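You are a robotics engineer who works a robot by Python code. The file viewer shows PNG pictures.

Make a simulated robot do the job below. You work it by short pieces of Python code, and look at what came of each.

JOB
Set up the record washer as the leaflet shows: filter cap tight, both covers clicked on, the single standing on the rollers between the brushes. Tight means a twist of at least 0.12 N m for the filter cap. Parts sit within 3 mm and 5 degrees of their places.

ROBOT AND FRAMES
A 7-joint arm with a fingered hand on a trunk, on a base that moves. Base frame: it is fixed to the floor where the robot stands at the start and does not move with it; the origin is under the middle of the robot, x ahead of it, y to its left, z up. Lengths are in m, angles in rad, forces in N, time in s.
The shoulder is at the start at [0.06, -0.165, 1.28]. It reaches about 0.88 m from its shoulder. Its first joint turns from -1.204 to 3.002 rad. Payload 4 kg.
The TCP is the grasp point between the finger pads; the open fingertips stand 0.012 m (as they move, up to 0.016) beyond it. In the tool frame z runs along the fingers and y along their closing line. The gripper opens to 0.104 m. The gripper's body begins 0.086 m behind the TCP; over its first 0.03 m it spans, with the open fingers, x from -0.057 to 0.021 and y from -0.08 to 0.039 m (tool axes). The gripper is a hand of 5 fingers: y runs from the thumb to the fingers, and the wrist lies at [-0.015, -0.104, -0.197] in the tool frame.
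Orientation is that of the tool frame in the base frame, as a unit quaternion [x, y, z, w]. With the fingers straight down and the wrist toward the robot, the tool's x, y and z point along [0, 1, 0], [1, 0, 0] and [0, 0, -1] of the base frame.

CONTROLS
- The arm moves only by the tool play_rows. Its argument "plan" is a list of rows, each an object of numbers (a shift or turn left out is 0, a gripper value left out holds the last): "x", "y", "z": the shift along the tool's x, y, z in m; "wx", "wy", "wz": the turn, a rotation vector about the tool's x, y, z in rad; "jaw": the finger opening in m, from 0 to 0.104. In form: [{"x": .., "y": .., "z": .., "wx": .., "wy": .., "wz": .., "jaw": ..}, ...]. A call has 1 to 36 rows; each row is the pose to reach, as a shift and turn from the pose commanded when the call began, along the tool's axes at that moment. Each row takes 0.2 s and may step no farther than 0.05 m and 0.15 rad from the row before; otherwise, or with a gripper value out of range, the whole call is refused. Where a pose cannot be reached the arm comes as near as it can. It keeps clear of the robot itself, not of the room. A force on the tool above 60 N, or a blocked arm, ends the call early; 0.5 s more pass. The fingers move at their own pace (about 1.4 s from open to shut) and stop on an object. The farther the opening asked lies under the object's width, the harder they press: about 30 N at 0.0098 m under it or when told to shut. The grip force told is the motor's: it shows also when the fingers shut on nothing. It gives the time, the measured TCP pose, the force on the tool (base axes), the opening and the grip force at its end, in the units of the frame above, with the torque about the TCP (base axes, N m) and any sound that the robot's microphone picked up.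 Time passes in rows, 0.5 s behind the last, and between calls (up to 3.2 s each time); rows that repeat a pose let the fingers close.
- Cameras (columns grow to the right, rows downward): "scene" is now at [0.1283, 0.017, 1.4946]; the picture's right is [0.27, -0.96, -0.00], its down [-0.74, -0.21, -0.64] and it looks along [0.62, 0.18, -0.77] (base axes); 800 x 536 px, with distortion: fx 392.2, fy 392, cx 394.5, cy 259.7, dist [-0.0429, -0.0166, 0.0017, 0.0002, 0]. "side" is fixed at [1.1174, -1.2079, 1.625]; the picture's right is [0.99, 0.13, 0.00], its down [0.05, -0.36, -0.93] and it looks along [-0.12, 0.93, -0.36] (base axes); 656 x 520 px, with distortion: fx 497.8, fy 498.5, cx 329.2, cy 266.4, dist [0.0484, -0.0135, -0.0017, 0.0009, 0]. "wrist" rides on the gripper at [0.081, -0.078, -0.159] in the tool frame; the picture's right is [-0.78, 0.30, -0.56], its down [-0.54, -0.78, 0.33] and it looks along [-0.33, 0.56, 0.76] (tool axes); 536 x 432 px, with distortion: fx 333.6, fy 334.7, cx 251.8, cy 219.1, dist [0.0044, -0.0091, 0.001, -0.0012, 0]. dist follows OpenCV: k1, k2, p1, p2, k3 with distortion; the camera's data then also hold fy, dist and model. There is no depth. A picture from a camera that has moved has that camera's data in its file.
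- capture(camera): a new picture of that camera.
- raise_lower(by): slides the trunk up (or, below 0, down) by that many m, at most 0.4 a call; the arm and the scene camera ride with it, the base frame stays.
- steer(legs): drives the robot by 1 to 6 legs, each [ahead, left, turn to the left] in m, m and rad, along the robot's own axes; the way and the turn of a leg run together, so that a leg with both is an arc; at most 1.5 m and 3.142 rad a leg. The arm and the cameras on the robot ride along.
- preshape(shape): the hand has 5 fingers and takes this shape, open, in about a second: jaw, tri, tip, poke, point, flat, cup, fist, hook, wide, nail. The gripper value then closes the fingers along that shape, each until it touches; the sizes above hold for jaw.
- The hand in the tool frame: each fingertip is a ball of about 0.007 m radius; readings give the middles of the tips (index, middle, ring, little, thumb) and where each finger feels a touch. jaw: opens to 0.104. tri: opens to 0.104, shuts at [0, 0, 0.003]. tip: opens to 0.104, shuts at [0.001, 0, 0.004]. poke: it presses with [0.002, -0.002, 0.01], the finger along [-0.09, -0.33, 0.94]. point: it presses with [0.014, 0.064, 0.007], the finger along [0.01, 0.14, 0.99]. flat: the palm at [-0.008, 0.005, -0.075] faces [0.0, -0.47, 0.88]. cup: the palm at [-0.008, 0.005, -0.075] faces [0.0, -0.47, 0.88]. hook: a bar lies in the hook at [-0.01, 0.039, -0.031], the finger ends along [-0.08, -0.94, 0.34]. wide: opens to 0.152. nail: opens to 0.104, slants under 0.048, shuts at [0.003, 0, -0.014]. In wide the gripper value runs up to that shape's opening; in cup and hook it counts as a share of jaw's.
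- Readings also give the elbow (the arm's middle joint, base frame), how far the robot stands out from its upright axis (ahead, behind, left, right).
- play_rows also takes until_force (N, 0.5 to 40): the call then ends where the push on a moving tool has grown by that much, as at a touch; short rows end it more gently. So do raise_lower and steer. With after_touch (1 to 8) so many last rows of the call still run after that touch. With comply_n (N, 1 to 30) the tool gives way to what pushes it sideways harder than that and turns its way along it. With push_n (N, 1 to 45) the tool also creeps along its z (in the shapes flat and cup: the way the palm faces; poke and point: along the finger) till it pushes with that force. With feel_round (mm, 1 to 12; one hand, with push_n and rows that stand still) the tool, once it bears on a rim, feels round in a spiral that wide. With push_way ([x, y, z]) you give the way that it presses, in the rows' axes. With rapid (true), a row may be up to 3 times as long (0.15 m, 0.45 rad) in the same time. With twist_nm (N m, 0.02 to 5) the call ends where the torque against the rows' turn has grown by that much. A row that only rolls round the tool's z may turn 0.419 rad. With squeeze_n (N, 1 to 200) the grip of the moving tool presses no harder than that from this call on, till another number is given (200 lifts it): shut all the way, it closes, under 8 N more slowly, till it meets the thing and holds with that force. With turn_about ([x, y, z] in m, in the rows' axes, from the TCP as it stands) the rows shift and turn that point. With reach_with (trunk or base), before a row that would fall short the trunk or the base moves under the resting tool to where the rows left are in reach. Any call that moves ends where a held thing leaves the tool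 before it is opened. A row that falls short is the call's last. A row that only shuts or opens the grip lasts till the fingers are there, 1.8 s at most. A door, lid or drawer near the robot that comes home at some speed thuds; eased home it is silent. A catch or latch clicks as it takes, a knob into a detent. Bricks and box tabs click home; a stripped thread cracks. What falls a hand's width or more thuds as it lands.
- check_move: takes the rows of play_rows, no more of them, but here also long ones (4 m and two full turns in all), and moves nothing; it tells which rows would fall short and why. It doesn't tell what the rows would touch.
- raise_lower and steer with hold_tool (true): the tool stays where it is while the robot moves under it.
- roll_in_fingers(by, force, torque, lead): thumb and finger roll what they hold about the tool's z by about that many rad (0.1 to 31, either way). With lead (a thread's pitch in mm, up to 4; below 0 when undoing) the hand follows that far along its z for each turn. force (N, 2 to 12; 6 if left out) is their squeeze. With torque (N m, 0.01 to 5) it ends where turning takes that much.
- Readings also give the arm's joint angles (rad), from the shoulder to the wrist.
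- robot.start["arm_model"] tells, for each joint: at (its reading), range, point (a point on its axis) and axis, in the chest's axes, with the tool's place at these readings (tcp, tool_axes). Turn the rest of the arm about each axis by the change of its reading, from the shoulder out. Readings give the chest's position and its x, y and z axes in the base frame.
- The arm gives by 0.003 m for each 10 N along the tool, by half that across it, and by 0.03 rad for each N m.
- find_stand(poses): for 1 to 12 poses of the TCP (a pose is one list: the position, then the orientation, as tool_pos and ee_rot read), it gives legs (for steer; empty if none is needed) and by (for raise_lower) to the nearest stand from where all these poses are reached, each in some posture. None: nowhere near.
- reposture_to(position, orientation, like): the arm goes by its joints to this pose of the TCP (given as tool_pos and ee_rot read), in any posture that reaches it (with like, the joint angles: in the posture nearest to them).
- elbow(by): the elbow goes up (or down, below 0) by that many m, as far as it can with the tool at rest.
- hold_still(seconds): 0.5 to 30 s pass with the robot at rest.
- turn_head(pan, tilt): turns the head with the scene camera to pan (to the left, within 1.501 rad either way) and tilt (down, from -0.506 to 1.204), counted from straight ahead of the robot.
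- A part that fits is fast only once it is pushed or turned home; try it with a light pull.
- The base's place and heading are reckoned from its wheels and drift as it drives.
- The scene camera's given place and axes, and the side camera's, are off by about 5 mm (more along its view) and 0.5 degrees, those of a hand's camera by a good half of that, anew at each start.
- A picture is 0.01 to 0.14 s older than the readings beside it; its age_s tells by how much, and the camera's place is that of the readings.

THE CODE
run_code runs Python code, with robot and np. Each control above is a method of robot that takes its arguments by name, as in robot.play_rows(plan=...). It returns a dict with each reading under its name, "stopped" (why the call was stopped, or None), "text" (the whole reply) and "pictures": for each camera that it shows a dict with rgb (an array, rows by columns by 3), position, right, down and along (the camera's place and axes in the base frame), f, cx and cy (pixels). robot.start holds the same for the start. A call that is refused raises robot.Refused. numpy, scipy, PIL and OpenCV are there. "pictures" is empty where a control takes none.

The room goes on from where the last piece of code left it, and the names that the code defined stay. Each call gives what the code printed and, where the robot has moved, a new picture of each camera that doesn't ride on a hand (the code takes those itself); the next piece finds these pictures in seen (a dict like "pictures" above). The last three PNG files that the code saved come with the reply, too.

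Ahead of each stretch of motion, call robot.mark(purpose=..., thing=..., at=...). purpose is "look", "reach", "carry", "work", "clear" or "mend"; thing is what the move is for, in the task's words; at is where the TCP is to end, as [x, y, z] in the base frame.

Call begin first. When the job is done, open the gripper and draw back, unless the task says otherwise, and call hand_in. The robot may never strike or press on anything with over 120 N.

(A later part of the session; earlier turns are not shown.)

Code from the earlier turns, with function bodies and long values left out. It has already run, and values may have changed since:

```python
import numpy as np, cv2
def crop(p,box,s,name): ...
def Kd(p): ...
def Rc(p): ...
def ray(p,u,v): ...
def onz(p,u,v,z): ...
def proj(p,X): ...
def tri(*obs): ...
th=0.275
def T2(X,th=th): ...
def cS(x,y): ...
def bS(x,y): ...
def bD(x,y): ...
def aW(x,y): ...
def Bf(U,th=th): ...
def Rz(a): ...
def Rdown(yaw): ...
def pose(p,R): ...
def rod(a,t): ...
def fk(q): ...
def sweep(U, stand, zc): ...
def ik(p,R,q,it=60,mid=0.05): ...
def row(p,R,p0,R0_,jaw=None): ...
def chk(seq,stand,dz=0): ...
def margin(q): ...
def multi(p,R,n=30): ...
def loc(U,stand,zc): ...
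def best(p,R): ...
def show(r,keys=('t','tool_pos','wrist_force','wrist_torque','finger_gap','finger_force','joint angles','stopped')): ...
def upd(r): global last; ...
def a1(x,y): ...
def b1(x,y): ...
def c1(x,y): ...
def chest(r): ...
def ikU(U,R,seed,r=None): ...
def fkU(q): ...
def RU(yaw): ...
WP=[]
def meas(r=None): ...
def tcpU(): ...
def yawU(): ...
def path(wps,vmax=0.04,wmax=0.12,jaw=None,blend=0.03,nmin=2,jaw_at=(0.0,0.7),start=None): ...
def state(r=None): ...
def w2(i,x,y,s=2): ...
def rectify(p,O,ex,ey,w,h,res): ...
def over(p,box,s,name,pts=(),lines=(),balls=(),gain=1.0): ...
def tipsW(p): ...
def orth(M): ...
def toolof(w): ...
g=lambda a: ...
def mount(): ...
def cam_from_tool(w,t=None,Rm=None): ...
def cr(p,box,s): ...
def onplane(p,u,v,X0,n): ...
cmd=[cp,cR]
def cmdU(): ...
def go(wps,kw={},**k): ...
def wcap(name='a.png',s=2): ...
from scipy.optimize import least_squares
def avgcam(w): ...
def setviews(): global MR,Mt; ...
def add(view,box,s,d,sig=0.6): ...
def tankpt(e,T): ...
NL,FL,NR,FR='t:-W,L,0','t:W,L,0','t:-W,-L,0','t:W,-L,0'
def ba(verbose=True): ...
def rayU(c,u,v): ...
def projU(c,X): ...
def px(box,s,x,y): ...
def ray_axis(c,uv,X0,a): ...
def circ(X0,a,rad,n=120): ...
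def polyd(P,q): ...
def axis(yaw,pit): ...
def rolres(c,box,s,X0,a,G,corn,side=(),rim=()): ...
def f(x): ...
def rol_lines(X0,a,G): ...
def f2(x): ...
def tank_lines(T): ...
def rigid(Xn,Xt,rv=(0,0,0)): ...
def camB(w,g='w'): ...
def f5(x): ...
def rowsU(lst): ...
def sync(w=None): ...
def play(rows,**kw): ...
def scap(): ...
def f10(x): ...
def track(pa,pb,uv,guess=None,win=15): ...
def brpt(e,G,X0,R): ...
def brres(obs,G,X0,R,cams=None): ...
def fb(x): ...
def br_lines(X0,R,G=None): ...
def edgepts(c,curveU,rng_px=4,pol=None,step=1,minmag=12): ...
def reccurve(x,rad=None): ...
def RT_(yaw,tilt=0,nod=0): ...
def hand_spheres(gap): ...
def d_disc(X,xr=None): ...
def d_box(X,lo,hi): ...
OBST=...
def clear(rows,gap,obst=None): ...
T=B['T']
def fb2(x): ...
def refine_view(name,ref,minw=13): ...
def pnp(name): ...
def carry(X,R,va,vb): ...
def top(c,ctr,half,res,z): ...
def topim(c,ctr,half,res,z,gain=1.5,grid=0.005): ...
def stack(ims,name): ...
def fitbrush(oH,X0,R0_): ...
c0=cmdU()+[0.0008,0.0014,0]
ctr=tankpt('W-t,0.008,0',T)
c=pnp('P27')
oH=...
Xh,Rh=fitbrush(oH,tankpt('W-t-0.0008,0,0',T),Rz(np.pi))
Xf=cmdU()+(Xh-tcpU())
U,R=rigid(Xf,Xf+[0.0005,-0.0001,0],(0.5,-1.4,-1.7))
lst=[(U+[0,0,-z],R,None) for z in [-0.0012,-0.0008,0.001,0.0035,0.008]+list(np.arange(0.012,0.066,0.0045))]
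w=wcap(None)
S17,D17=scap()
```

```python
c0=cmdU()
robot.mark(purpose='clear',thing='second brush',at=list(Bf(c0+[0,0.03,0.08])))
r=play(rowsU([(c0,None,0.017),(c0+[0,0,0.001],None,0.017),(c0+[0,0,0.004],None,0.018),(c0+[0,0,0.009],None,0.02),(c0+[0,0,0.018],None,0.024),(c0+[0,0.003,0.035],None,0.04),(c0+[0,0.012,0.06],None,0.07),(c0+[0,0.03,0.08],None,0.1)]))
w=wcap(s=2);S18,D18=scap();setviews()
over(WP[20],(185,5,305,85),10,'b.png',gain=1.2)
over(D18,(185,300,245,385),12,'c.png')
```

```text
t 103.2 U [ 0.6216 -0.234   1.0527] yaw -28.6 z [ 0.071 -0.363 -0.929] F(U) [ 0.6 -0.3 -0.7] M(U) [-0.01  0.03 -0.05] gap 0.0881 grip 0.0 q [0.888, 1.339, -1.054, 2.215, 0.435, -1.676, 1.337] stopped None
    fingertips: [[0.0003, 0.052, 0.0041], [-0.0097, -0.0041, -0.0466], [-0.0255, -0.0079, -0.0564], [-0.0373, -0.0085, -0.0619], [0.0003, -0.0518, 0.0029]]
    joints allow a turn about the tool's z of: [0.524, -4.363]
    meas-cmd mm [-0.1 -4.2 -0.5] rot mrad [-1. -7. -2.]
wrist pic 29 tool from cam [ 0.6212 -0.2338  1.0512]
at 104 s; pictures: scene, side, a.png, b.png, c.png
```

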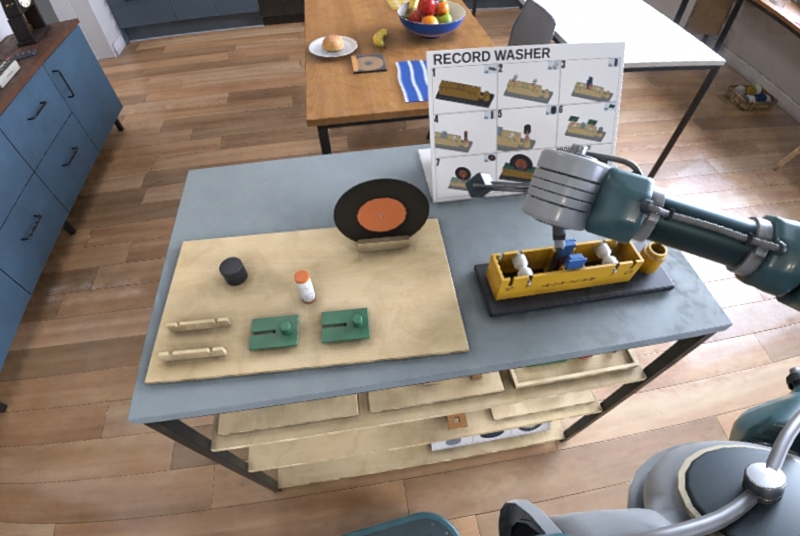

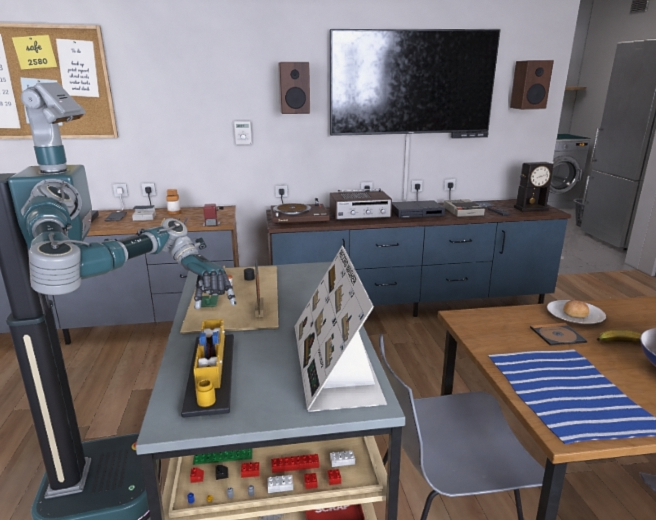

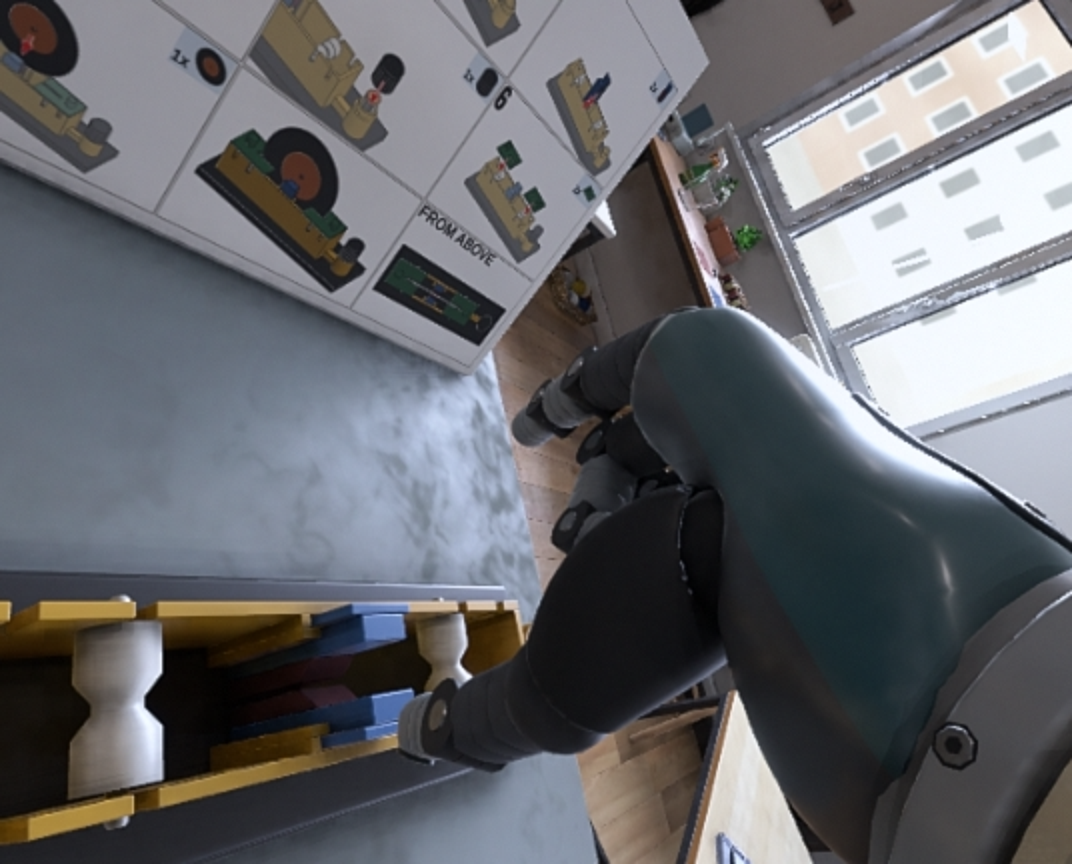

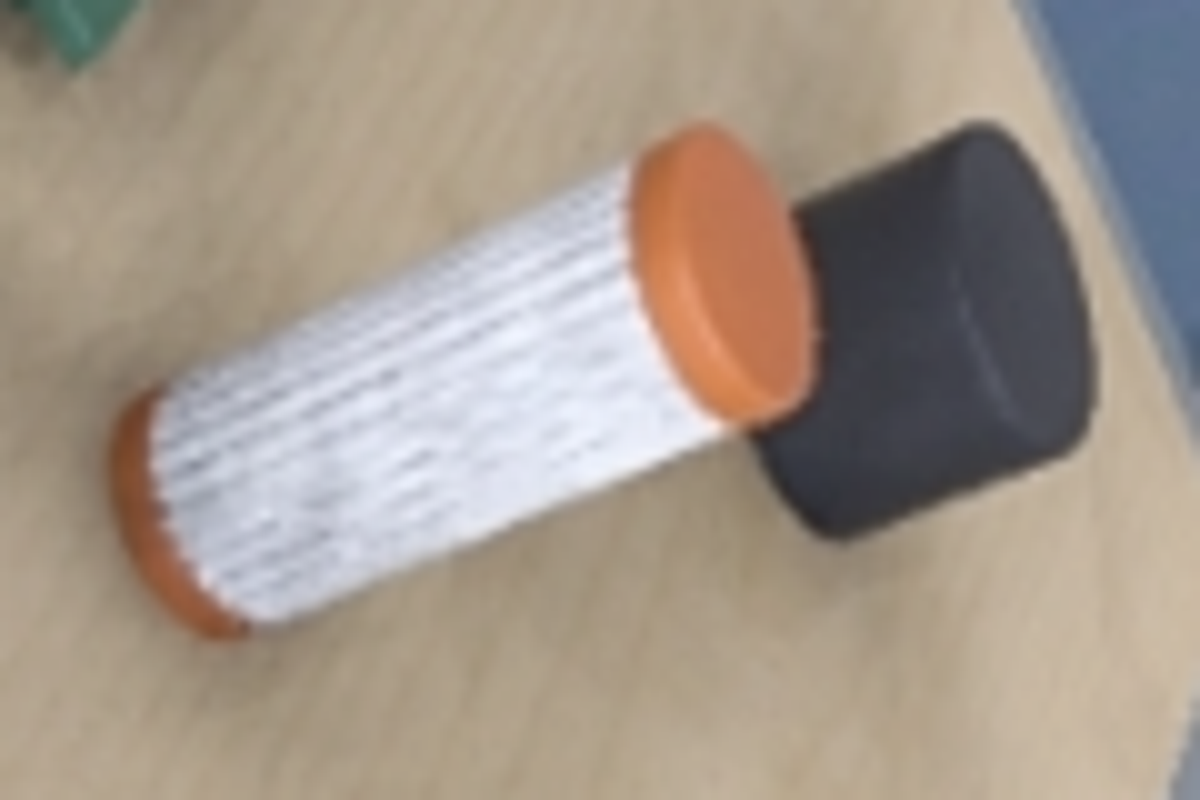

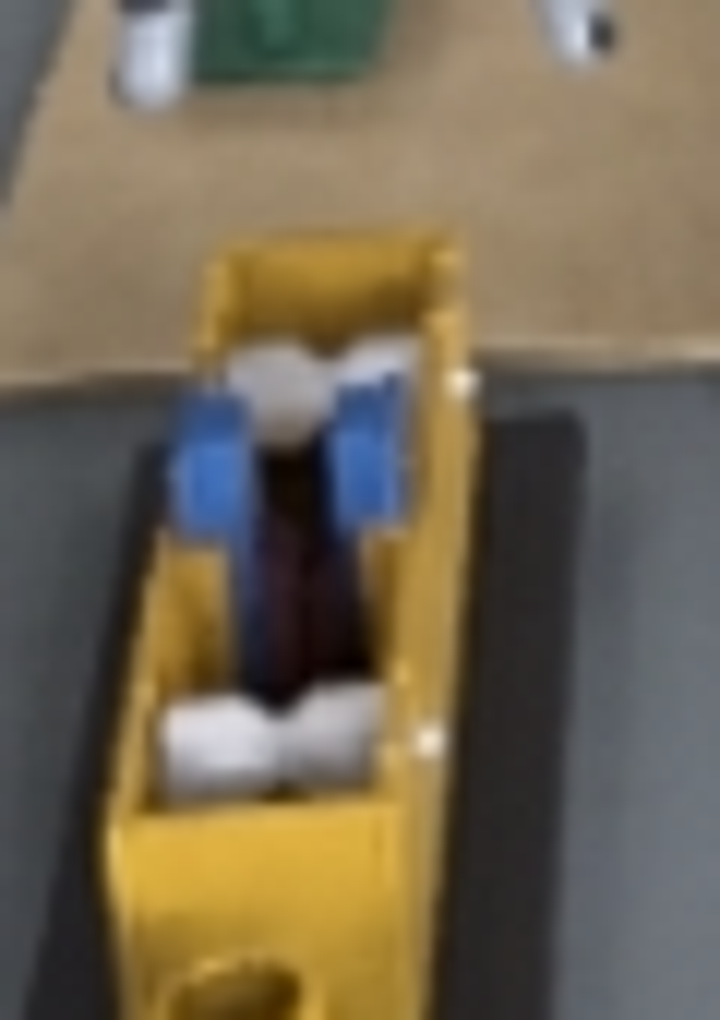

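```python
add('P20',(0,0),2,{'b:FR':(415,735),'b:FL':(619,122),'c1FR':(277,166),'c1FL':(358,62),'c1NR':(160,19),'knob1':(271,58),'filt':(517,65),'cap':(573,68),'c2FR':(388,23)},0.7)
B=ba(False);T=B['T'];print({k:round(float(v),4) for k,v in T.items()},B['x'][:6]*1000)
from scipy.spatial import ConvexHull
def cyl_sil(c,X0,a,rad,h,n=48):
    P3=np.vstack([circ(X0,a,rad,n),circ(X0+a*h,a,rad,n)]);uv=projU(c,P3);hv=ConvexHull(uv).vertices;return uv[np.r_[hv,hv[0]]]
def edges2d(c,poly,rng_px=3,minmag=20,ds=1.5):
    s=np.r_[0,np.cumsum(np.linalg.norm(np.diff(poly,axis=0),axis=1))];t=np.arange(0,s[-1],ds);uv=np.c_[np.interp(t,s,poly[:,0]),np.interp(t,s,poly[:,1])]
    tg=np.gradient(uv,axis=0);tg/=np.linalg.norm(tg,axis=1)[:,None]+1e-9;n=np.c_[-tg[:,1],tg[:,0]]
    im=cv2.GaussianBlur(c['rgb'].astype(np.float32),(0,0),0.6);ts=np.arange(-rng_px-0.5,rng_px+0.51,0.25);out=[]
    for i in range(len(uv)):
        P_=(uv[i]+ts[:,None]*n[i]).astype(np.float32)
        if P_.min()<1 or P_[:,0].max()>im.shape[1]-2 or P_[:,1].max()>im.shape[0]-2: continue
        v=cv2.remap(im,P_[None,:,0],P_[None,:,1],cv2.INTER_CUBIC)[0];d=np.linalg.norm(v[4:]-v[:-4],axis=1);j=np.argmax(d)
        if d[j]>minmag and 0<j<len(d)-1: out.append(uv[i]+ts[j+2]*n[i])
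    return out
def fitcurves(x0,curves,rngs=(4,2.5,1.5),minmag=20,prior=None):
    """curves(x) -> list of (cam, polyline px)"""
    x=np.array(x0,float)
    for rp in rngs:
        E=[edges2d(c,P_,rp,minmag) for c,P_ in curves(x)]
        def f_(x):
            o=[polyd(P_,q) for (c,P_),qs in zip(curves(x),E) for q in qs]
            return np.r_[o,prior(x)] if prior else np.array(o)
        s=least_squares(f_,x,x_scale=0.001,loss='cauchy',f_scale=0.6,max_nfev=15);x=s.x
    print('n',len(s.fun),'med',np.median(np.abs(s.fun)).round(2));return x
ZU=np.array([0,0,1.])
cs=[B['cams'][k] for k in('P13','P20','P4','S1','S','D')]
xf=fitcurves([0.632,0.195,0.888,0.011,0.069],lambda x:[(c,cyl_sil(c,x[:3],ZU,x[3],x[4])) for c in cs]);print('filter',xf)
cs2=[B['cams'][k] for k in('P13','P1','P4','S1','S','D')]
xc=fitcurves([0.7014,0.33,0.888,0.02,0.036],lambda x:[(c,cyl_sil(c,x[:3],ZU,x[3],x[4])) for c in cs2]);print('cap',xc)
cs3=[B['cams'][k] for k in('W0','W1','P22','P23','S1','S','S7')]
xn=fitcurves(list(tankpt('0,-nl,-nz',T))+[0.012],lambda x:[(c,projU(c,circ(x[:3],ZU,x[3],40))) for c in cs3],rngs=(2,1.5,1));print('bore',xn,tankpt('0,-nl,-nz',T))
cl=lambda X,r:circ(np.array(X),ZU,r)@Rz(th).T
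over(B['cams']['P20'],(185,5,305,85),10,'a.png',gain=1.2,lines=[cl(xf[:3],xf[3]),cl(xf[:3]+ZU*xf[4],xf[3]),cl(xc[:3],xc[3]),cl(xc[:3]+ZU*xc[4],xc[3])])
over(B['cams']['P23'],(200,345,260,405),16,'b.png',gain=1.2,lines=[cl(xn[:3],xn[3]),cl(xn[:3],0.0155)])
over(B['cams']['W0'],(210,160,265,215),17,'c.png',gain=1.2,lines=[cl(xn[:3],xn[3]),cl(xn[:3],0.0155),cl(xn[:3]-[0,0,0.012],0.019)])
```

```text
{'cu': 0.6015, 'cv': -0.2628, 'zt': 0.9564, 'yaw': 0.0039, 'L': 0.1298, 'W': 0.0287, 't': 0.0048, 'H': 0.0603, 's1': 0.0792, 's2': 0.1121, 'sw': 0.0035, 'sd': 0.0172, 'c1': 0.0205, 'cd': 0.0089, 'c2': 0.0118, 'zb': 0.8867, 'nl': 0.1787, 'nz': 0.0091} [ 0.3677  1.9335 -5.2875 -2.9937 -2.0702  1.5057]
n 377 med 0.25
filter [0.6335 0.1948 0.8941 0.0119 0.064 ]
n 395 med 0.24
cap [0.702  0.3306 0.8892 0.0206 0.0352]
n 220 med 0.24
bore [ 0.602  -0.443   0.9466  0.0128] [ 0.6021 -0.4414  0.9473]
at 104 s; pictures: a.png, b.png, c.png
```

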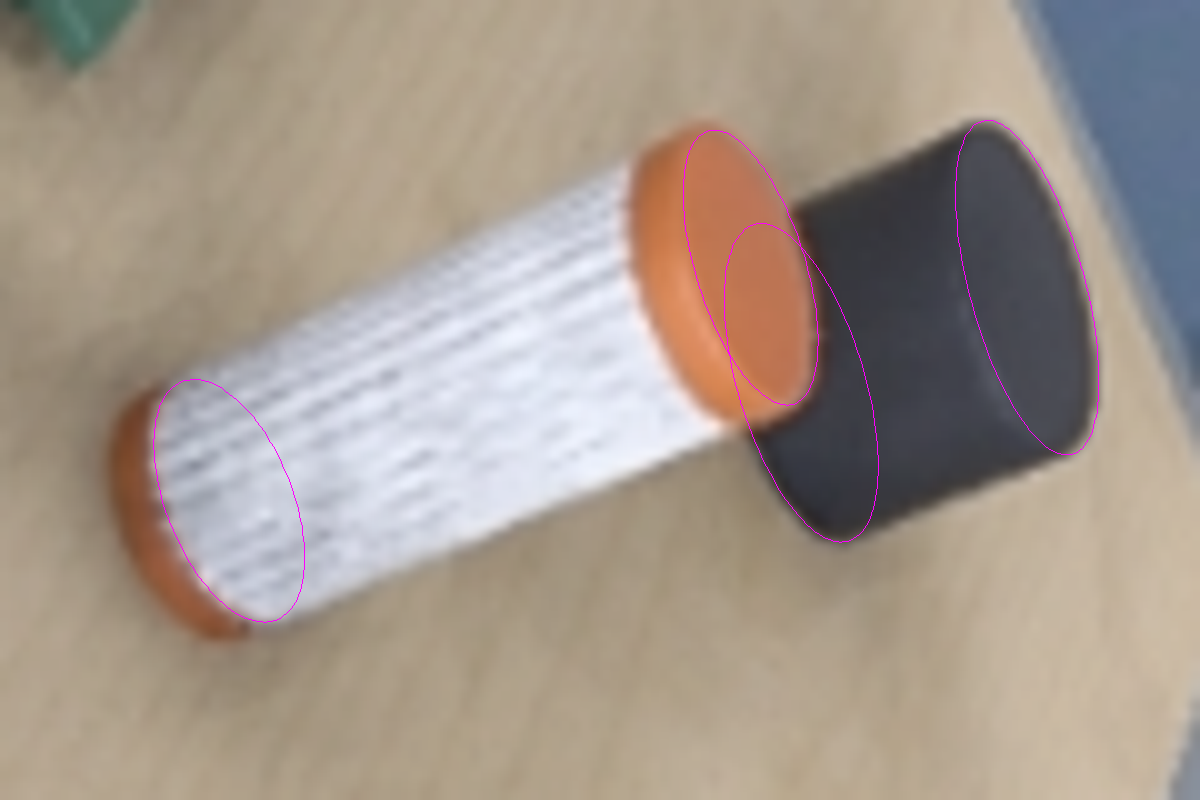

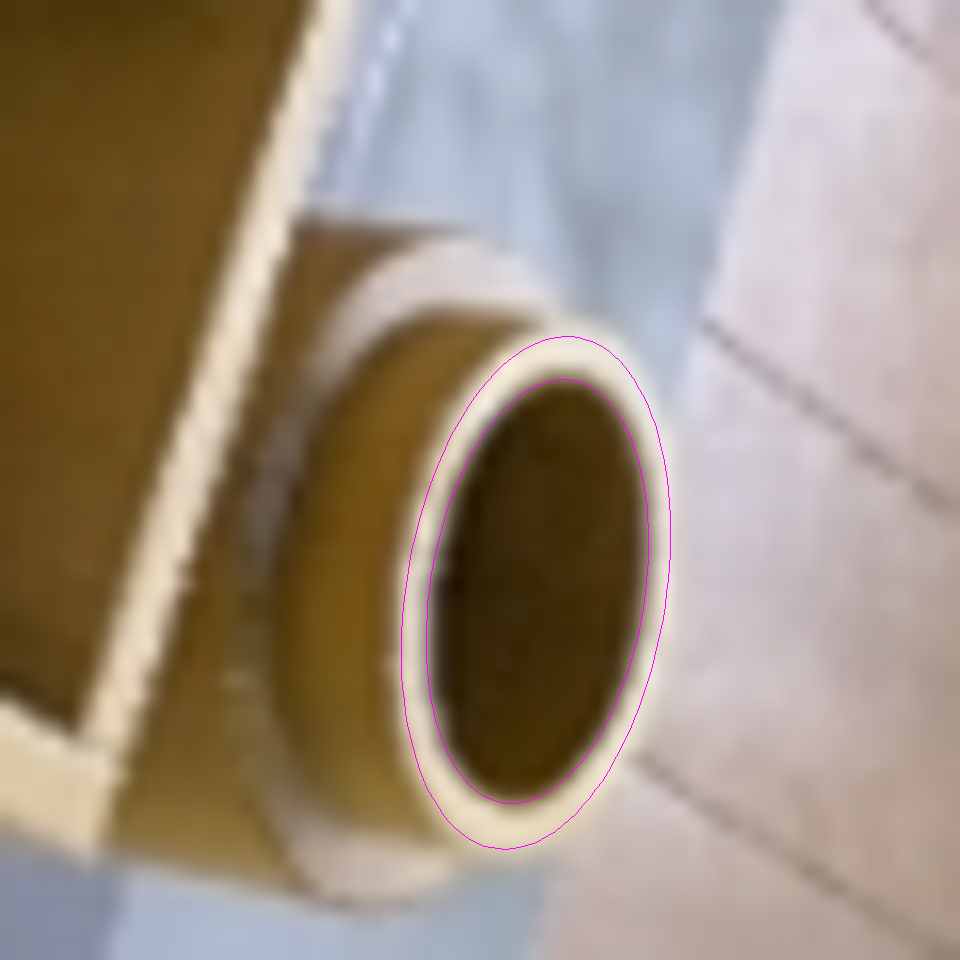

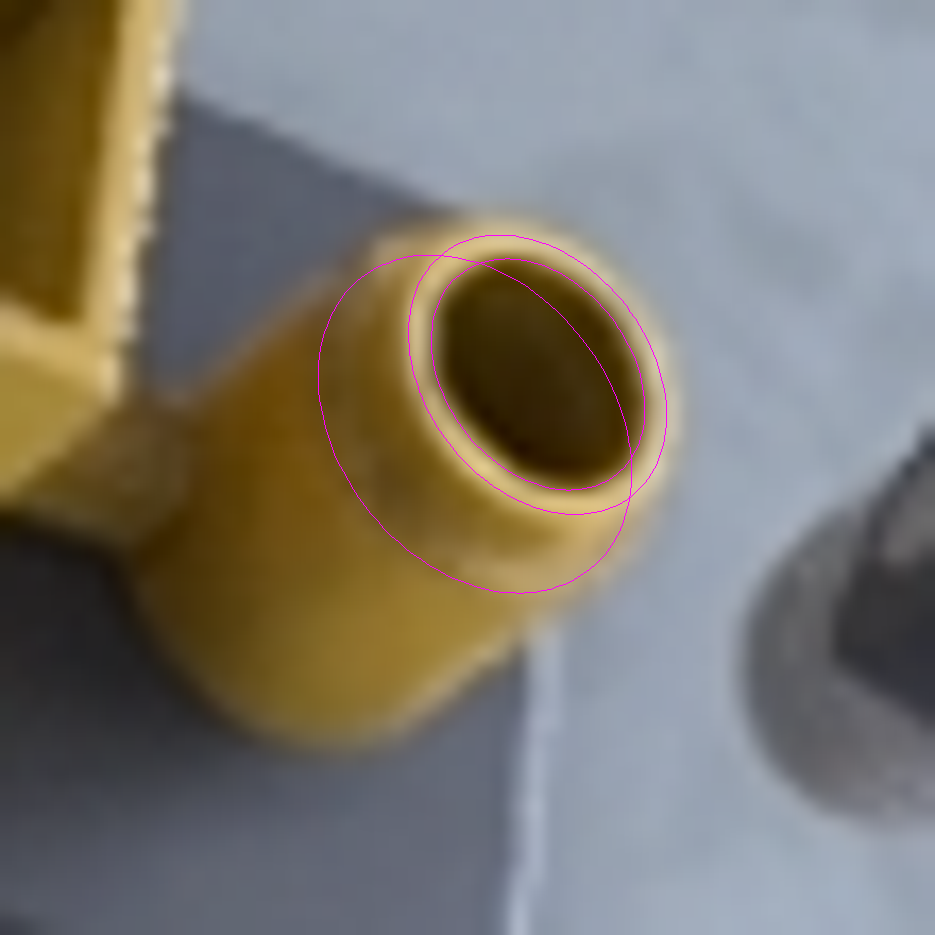

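```python
sync(WP[-1])
robot.mark(purpose='reach',thing='filter',at=list(Bf([0.6335,0.195,0.952])))
r=upd(robot.preshape(shape='tri'));state()
OBST2={'record':d_disc,'filter':OBST['filter'],'tank':lambda X:d_box(X,[0.57,-0.395,0.88],[0.632,-0.13,0.98])}
wps=[([0.6,-0.05,1.06],RT_(15,8)),([0.625,0.18,1.04],RT_(55)),([0.6335,0.195,0.995],RT_(55))]
rows=path(wps,start=tuple(cmd),blend=0.03);print(clear(rows,0.07,OBST2))
r=go(wps,blend=0.03,jaw=0.042)
w=wcap(s=2);setviews()
over(camB(w),(100,190,310,400),5,'b.png',gain=1.2,lines=[cl([0.6335,0.1948,0.888],0.012),cl([0.6335,0.1948,0.958],0.012)],balls=[(X,0.006) for X in tipsW(w)[[0,1,4]]])
```

```text
t 104.5 U [ 0.6216 -0.2339  1.0524] yaw -28.4 z [ 0.069 -0.362 -0.93 ] F(U) [-0.5 -0.2 -0.1] M(U) [-0.03 -0.    0.  ] gap 0.1024 grip 0.1 q [0.888, 1.339, -1.054, 2.213, 0.435, -1.676, 1.337] stopped None
    fingertips: [[0.0082, 0.0591, 0.0032], [-0.0086, 0.0533, 0.005], [-0.0255, -0.0079, -0.0564], [-0.0373, -0.0085, -0.0619], [0.0004, -0.0596, 0.002]]
{'record': (0.0702, 11, [-0.045, 0.036, -0.056]), 'filter': (0.0347, 15, [0.0, -0.043, 0.003]), 'tank': (0.0514, 0, [0.0, -0.043, 0.003])}
t 108.1 U [0.6343 0.1969 0.9953] yaw 55.2 z [-0.006  0.005 -1.   ] F(U) [ 0.1 -0.4  0.1] M(U) [-0.02 -0.    0.  ] gap 0.0421 grip 0.0 q [1.042, 0.559, -1.176, 1.838, 0.977, -1.148, 0.311] stopped None
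    fingertips: [[0.0086, 0.0278, 0.0046], [-0.0091, 0.0283, 0.0035], [-0.0255, -0.0079, -0.0564], [-0.0364, -0.0076, -0.0621], [0.0001, -0.0292, 0.0027]]
    joints allow a turn about the tool's z of: [2.618, -3.142]
    meas-cmd mm [0.8 1.9 0.3] rot mrad [5. 6. 4.]
wrist pic 30 tool from cam [0.6331 0.1981 0.9962]
at 108 s; pictures: scene, side, a.png, b.png
```

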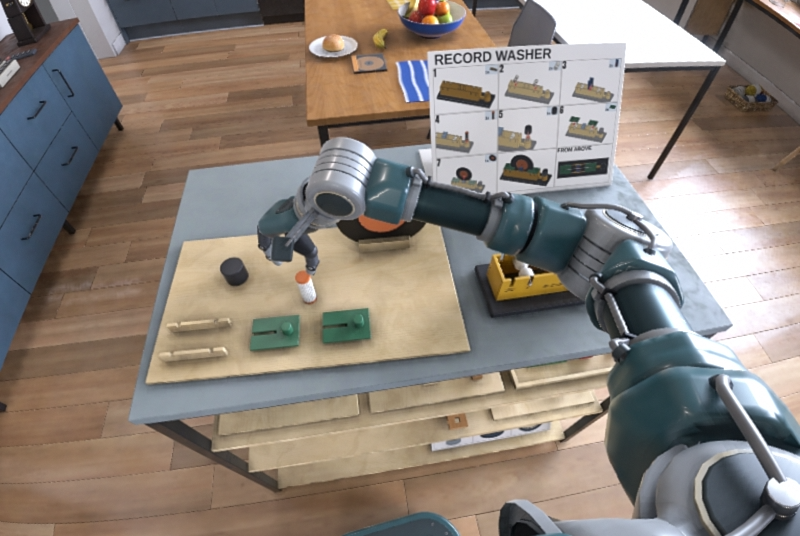

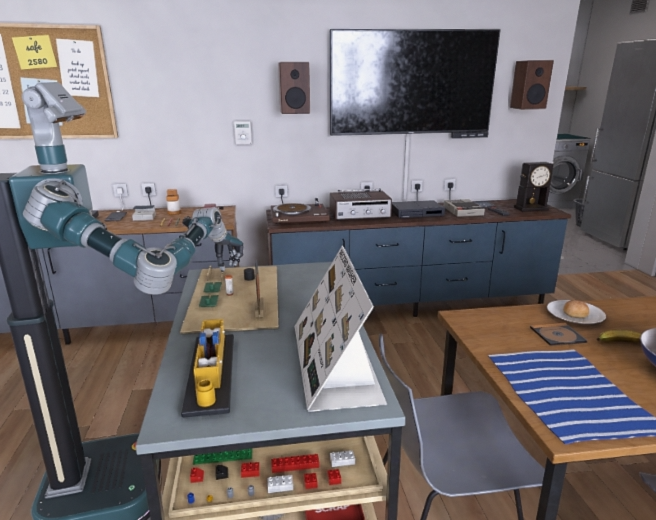

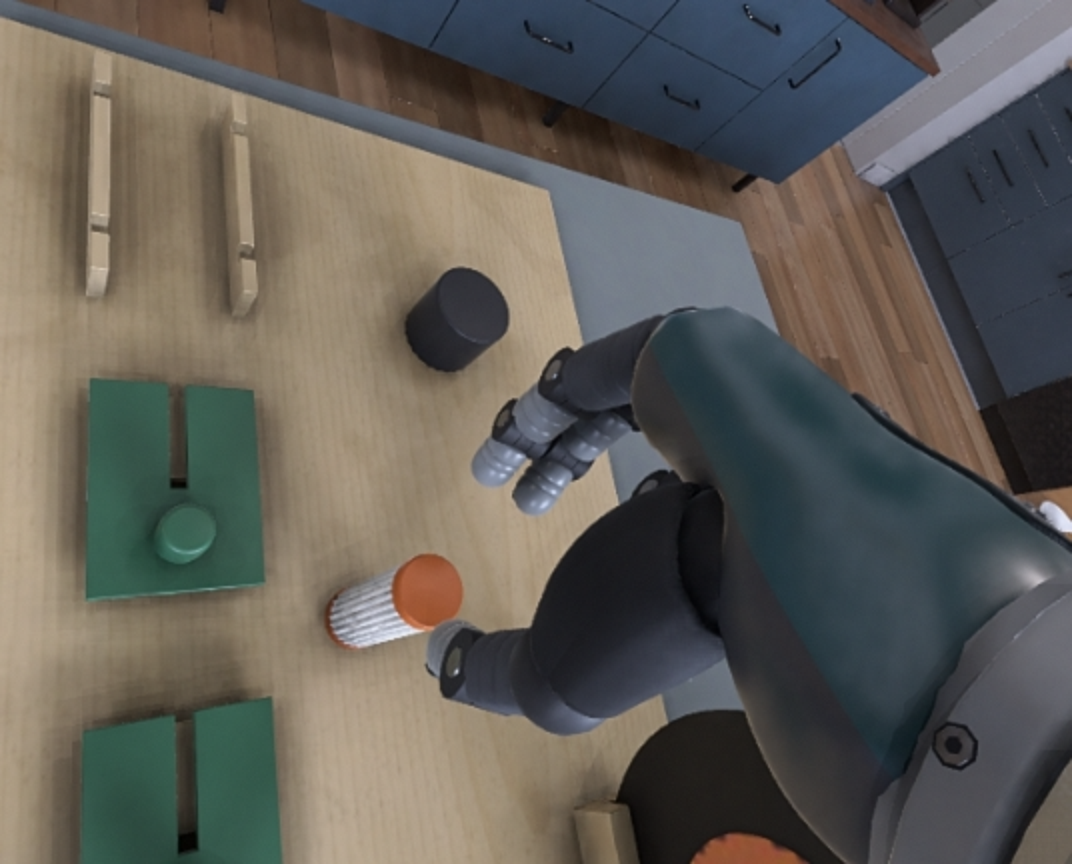

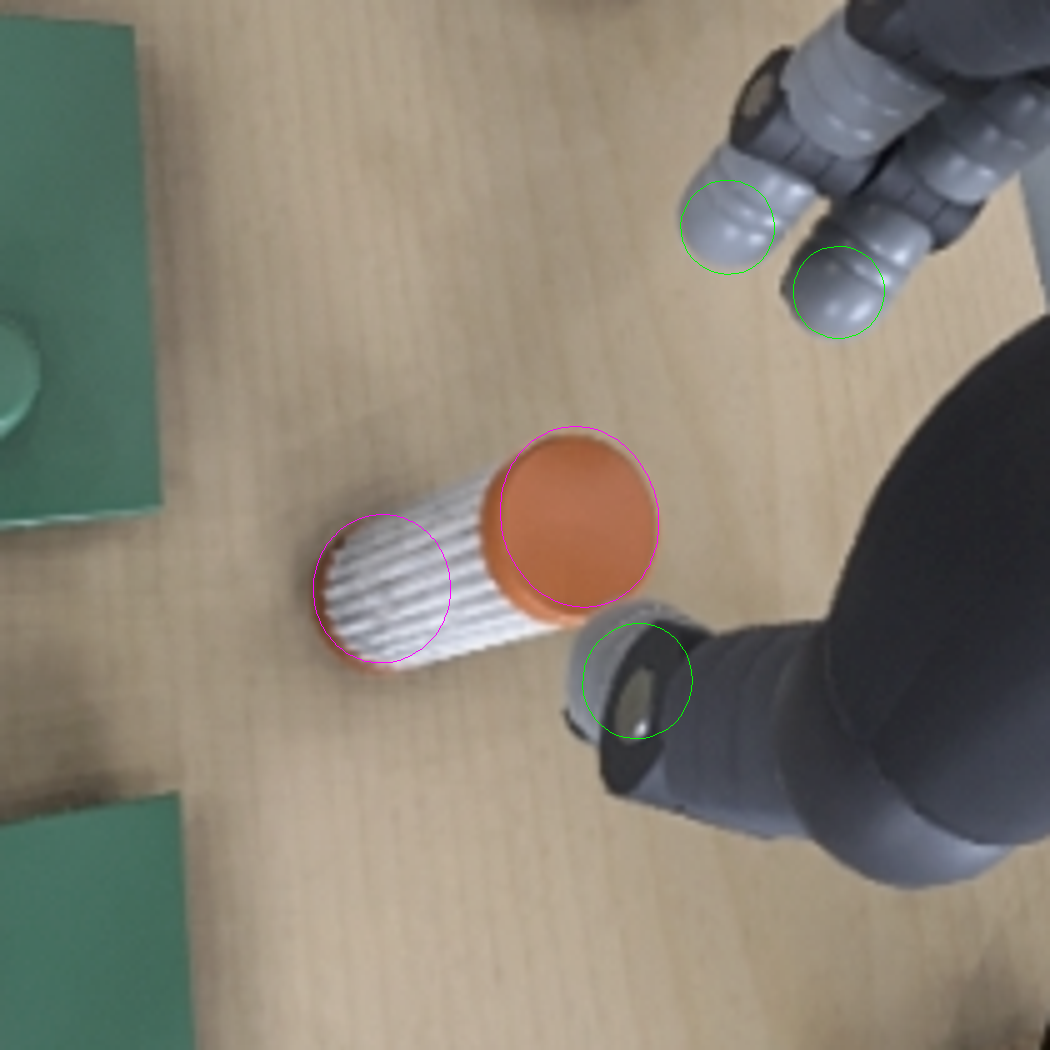

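```python
sync(WP[-1])
r=go([([0.633,0.1931,0.975],RT_(55)),([0.633,0.1931,0.9515],RT_(55))],vmax=0.012,blend=0.005,jaw=0.036,kw=dict(until_force=2.5))
if not r['stopped']:
    r=play([{'jaw':0.0}],squeeze_n=8)
w=wcap(None);setviews()
over(camB(w),(100,190,310,400),5,'b.png',gain=1.2,lines=[cl([0.6335,0.1938,0.888],0.012),cl([0.6335,0.1938,0.958],0.012)])
```

```text
t 110.5 U [0.6333 0.1932 0.9498] yaw 54.8 z [ 0.    -0.004 -1.   ] F(U) [-1.2 -0.8 -0.9] M(U) [-0.01  0.    0.03] gap 0.0369 grip 0.0 q [0.981, 0.571, -1.225, 1.805, 0.904, -1.063, 0.307] stopped None
    fingertips: [[0.0082, 0.0253, 0.0039], [-0.009, 0.0249, 0.0029], [-0.0257, -0.0062, -0.0551], [-0.0364, -0.0076, -0.0621], [0.0, -0.0256, 0.0032]]
    joints allow a turn about the tool's z of: [2.618, -3.142]
    meas-cmd mm [ 0.3  0.1 -1.7] rot mrad [-4. -0. -4.]
t 112.0 U [0.6331 0.1933 0.9498] yaw 54.8 z [-0.001 -0.006 -1.   ] F(U) [0.7 0.3 0. ] M(U) [ 0.02  0.04 -0.01] gap 0.0186 grip 5.7 q [0.981, 0.571, -1.225, 1.806, 0.904, -1.063, 0.309] stopped None
    mean force: [0.02, 0.11, 0.25]
    fingertips: [[0.009, 0.0155, 0.0039], [-0.0085, 0.0151, 0.0032], [-0.0249, -0.0073, -0.0585], [-0.0361, -0.0078, -0.0636], [-0.0005, -0.018, 0.0032]]
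    touch: [[0.0054, 0.0113, 0.0043], [-0.005, 0.0101, 0.0045], -, -, [0.0012, -0.0132, 0.0024]]
    joints allow a turn about the tool's z of: [2.618, -3.142]
    meas-cmd mm [ 0.1  0.2 -1.7] rot mrad [-6.  1. -4.]
wrist pic 31 tool from cam [0.6321 0.1924 0.9485]
at 112 s; pictures: scene, side, b.png
```

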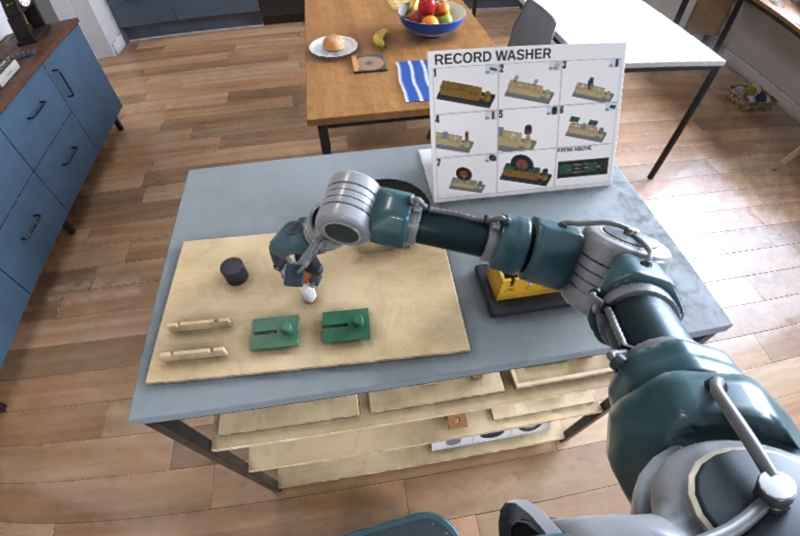

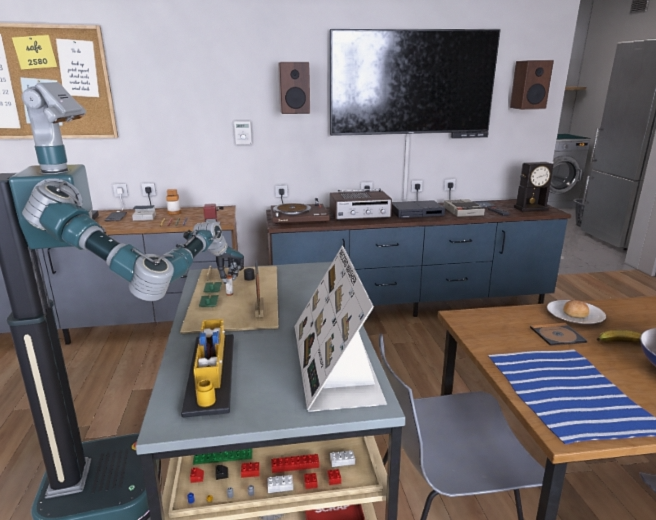

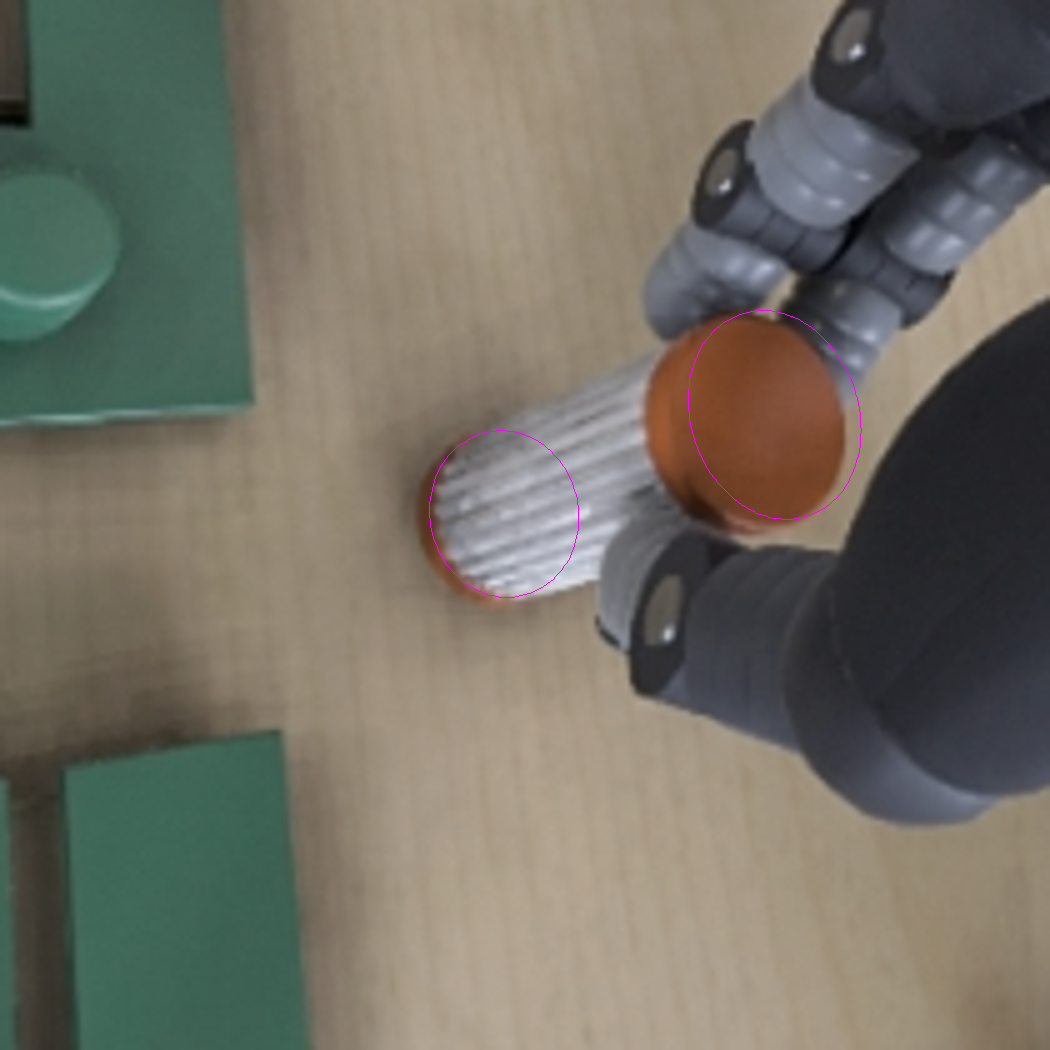

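```python
c0=cmdU()
robot.mark(purpose='carry',thing='filter',at=list(Bf([0.602,-0.4425,0.959])))
wps=[([c0[0]-0.003,c0[1],1.03],None),([0.61,0.0,1.07],RT_(45)),([0.602,-0.4425,1.07],RT_(20)),([0.602,-0.4425,1.02],RT_(20))]
print(clear(path(wps,start=tuple(cmd),blend=0.03),0.02,{'record':d_disc}))
r=go(wps,blend=0.03)
w=wcap(s=2);S19,D19=scap();setviews()
over(w,(130,220,300,380),6.5,'a.png',gain=1.3)
over(S19,(625,195,705,285),11,'b.png',gain=1.3)
over(D19,(175,335,235,415),12,'c.png')
```

```text
{'record': (0.0672, 5, [-0.045, 0.036, -0.056])}
t 116.7 U [ 0.5999 -0.4439  1.0213] yaw 20.0 z [ 0.003 -0.003 -1.   ] F(U) [ 1.3  0.8 -0.5] M(U) [-0.01 -0.02 -0.02] gap 0.0159 grip 8.1 q [0.859, 1.71, -1.166, 1.358, 2.215, -0.796, -0.857] stopped None
    fingertips: [[0.0086, 0.0152, 0.0041], [-0.0081, 0.0147, 0.0046], [-0.0258, -0.0037, -0.0661], [-0.0371, -0.005, -0.0711], [-0.0005, -0.018, 0.0032]]
    touch: [[0.0072, 0.011, 0.0035], [-0.0053, 0.0097, 0.0041], -, -, [0.0009, -0.0131, 0.0023]]
    joints allow a turn about the tool's z of: [3.84, -1.396]
    meas-cmd mm [-2.1 -1.4  1.3] rot mrad [-3. -3. -0.]
wrist pic 32 tool from cam [ 0.5993 -0.4427  1.0221]
at 117 s; pictures: scene, side, a.png, b.png, c.png
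```

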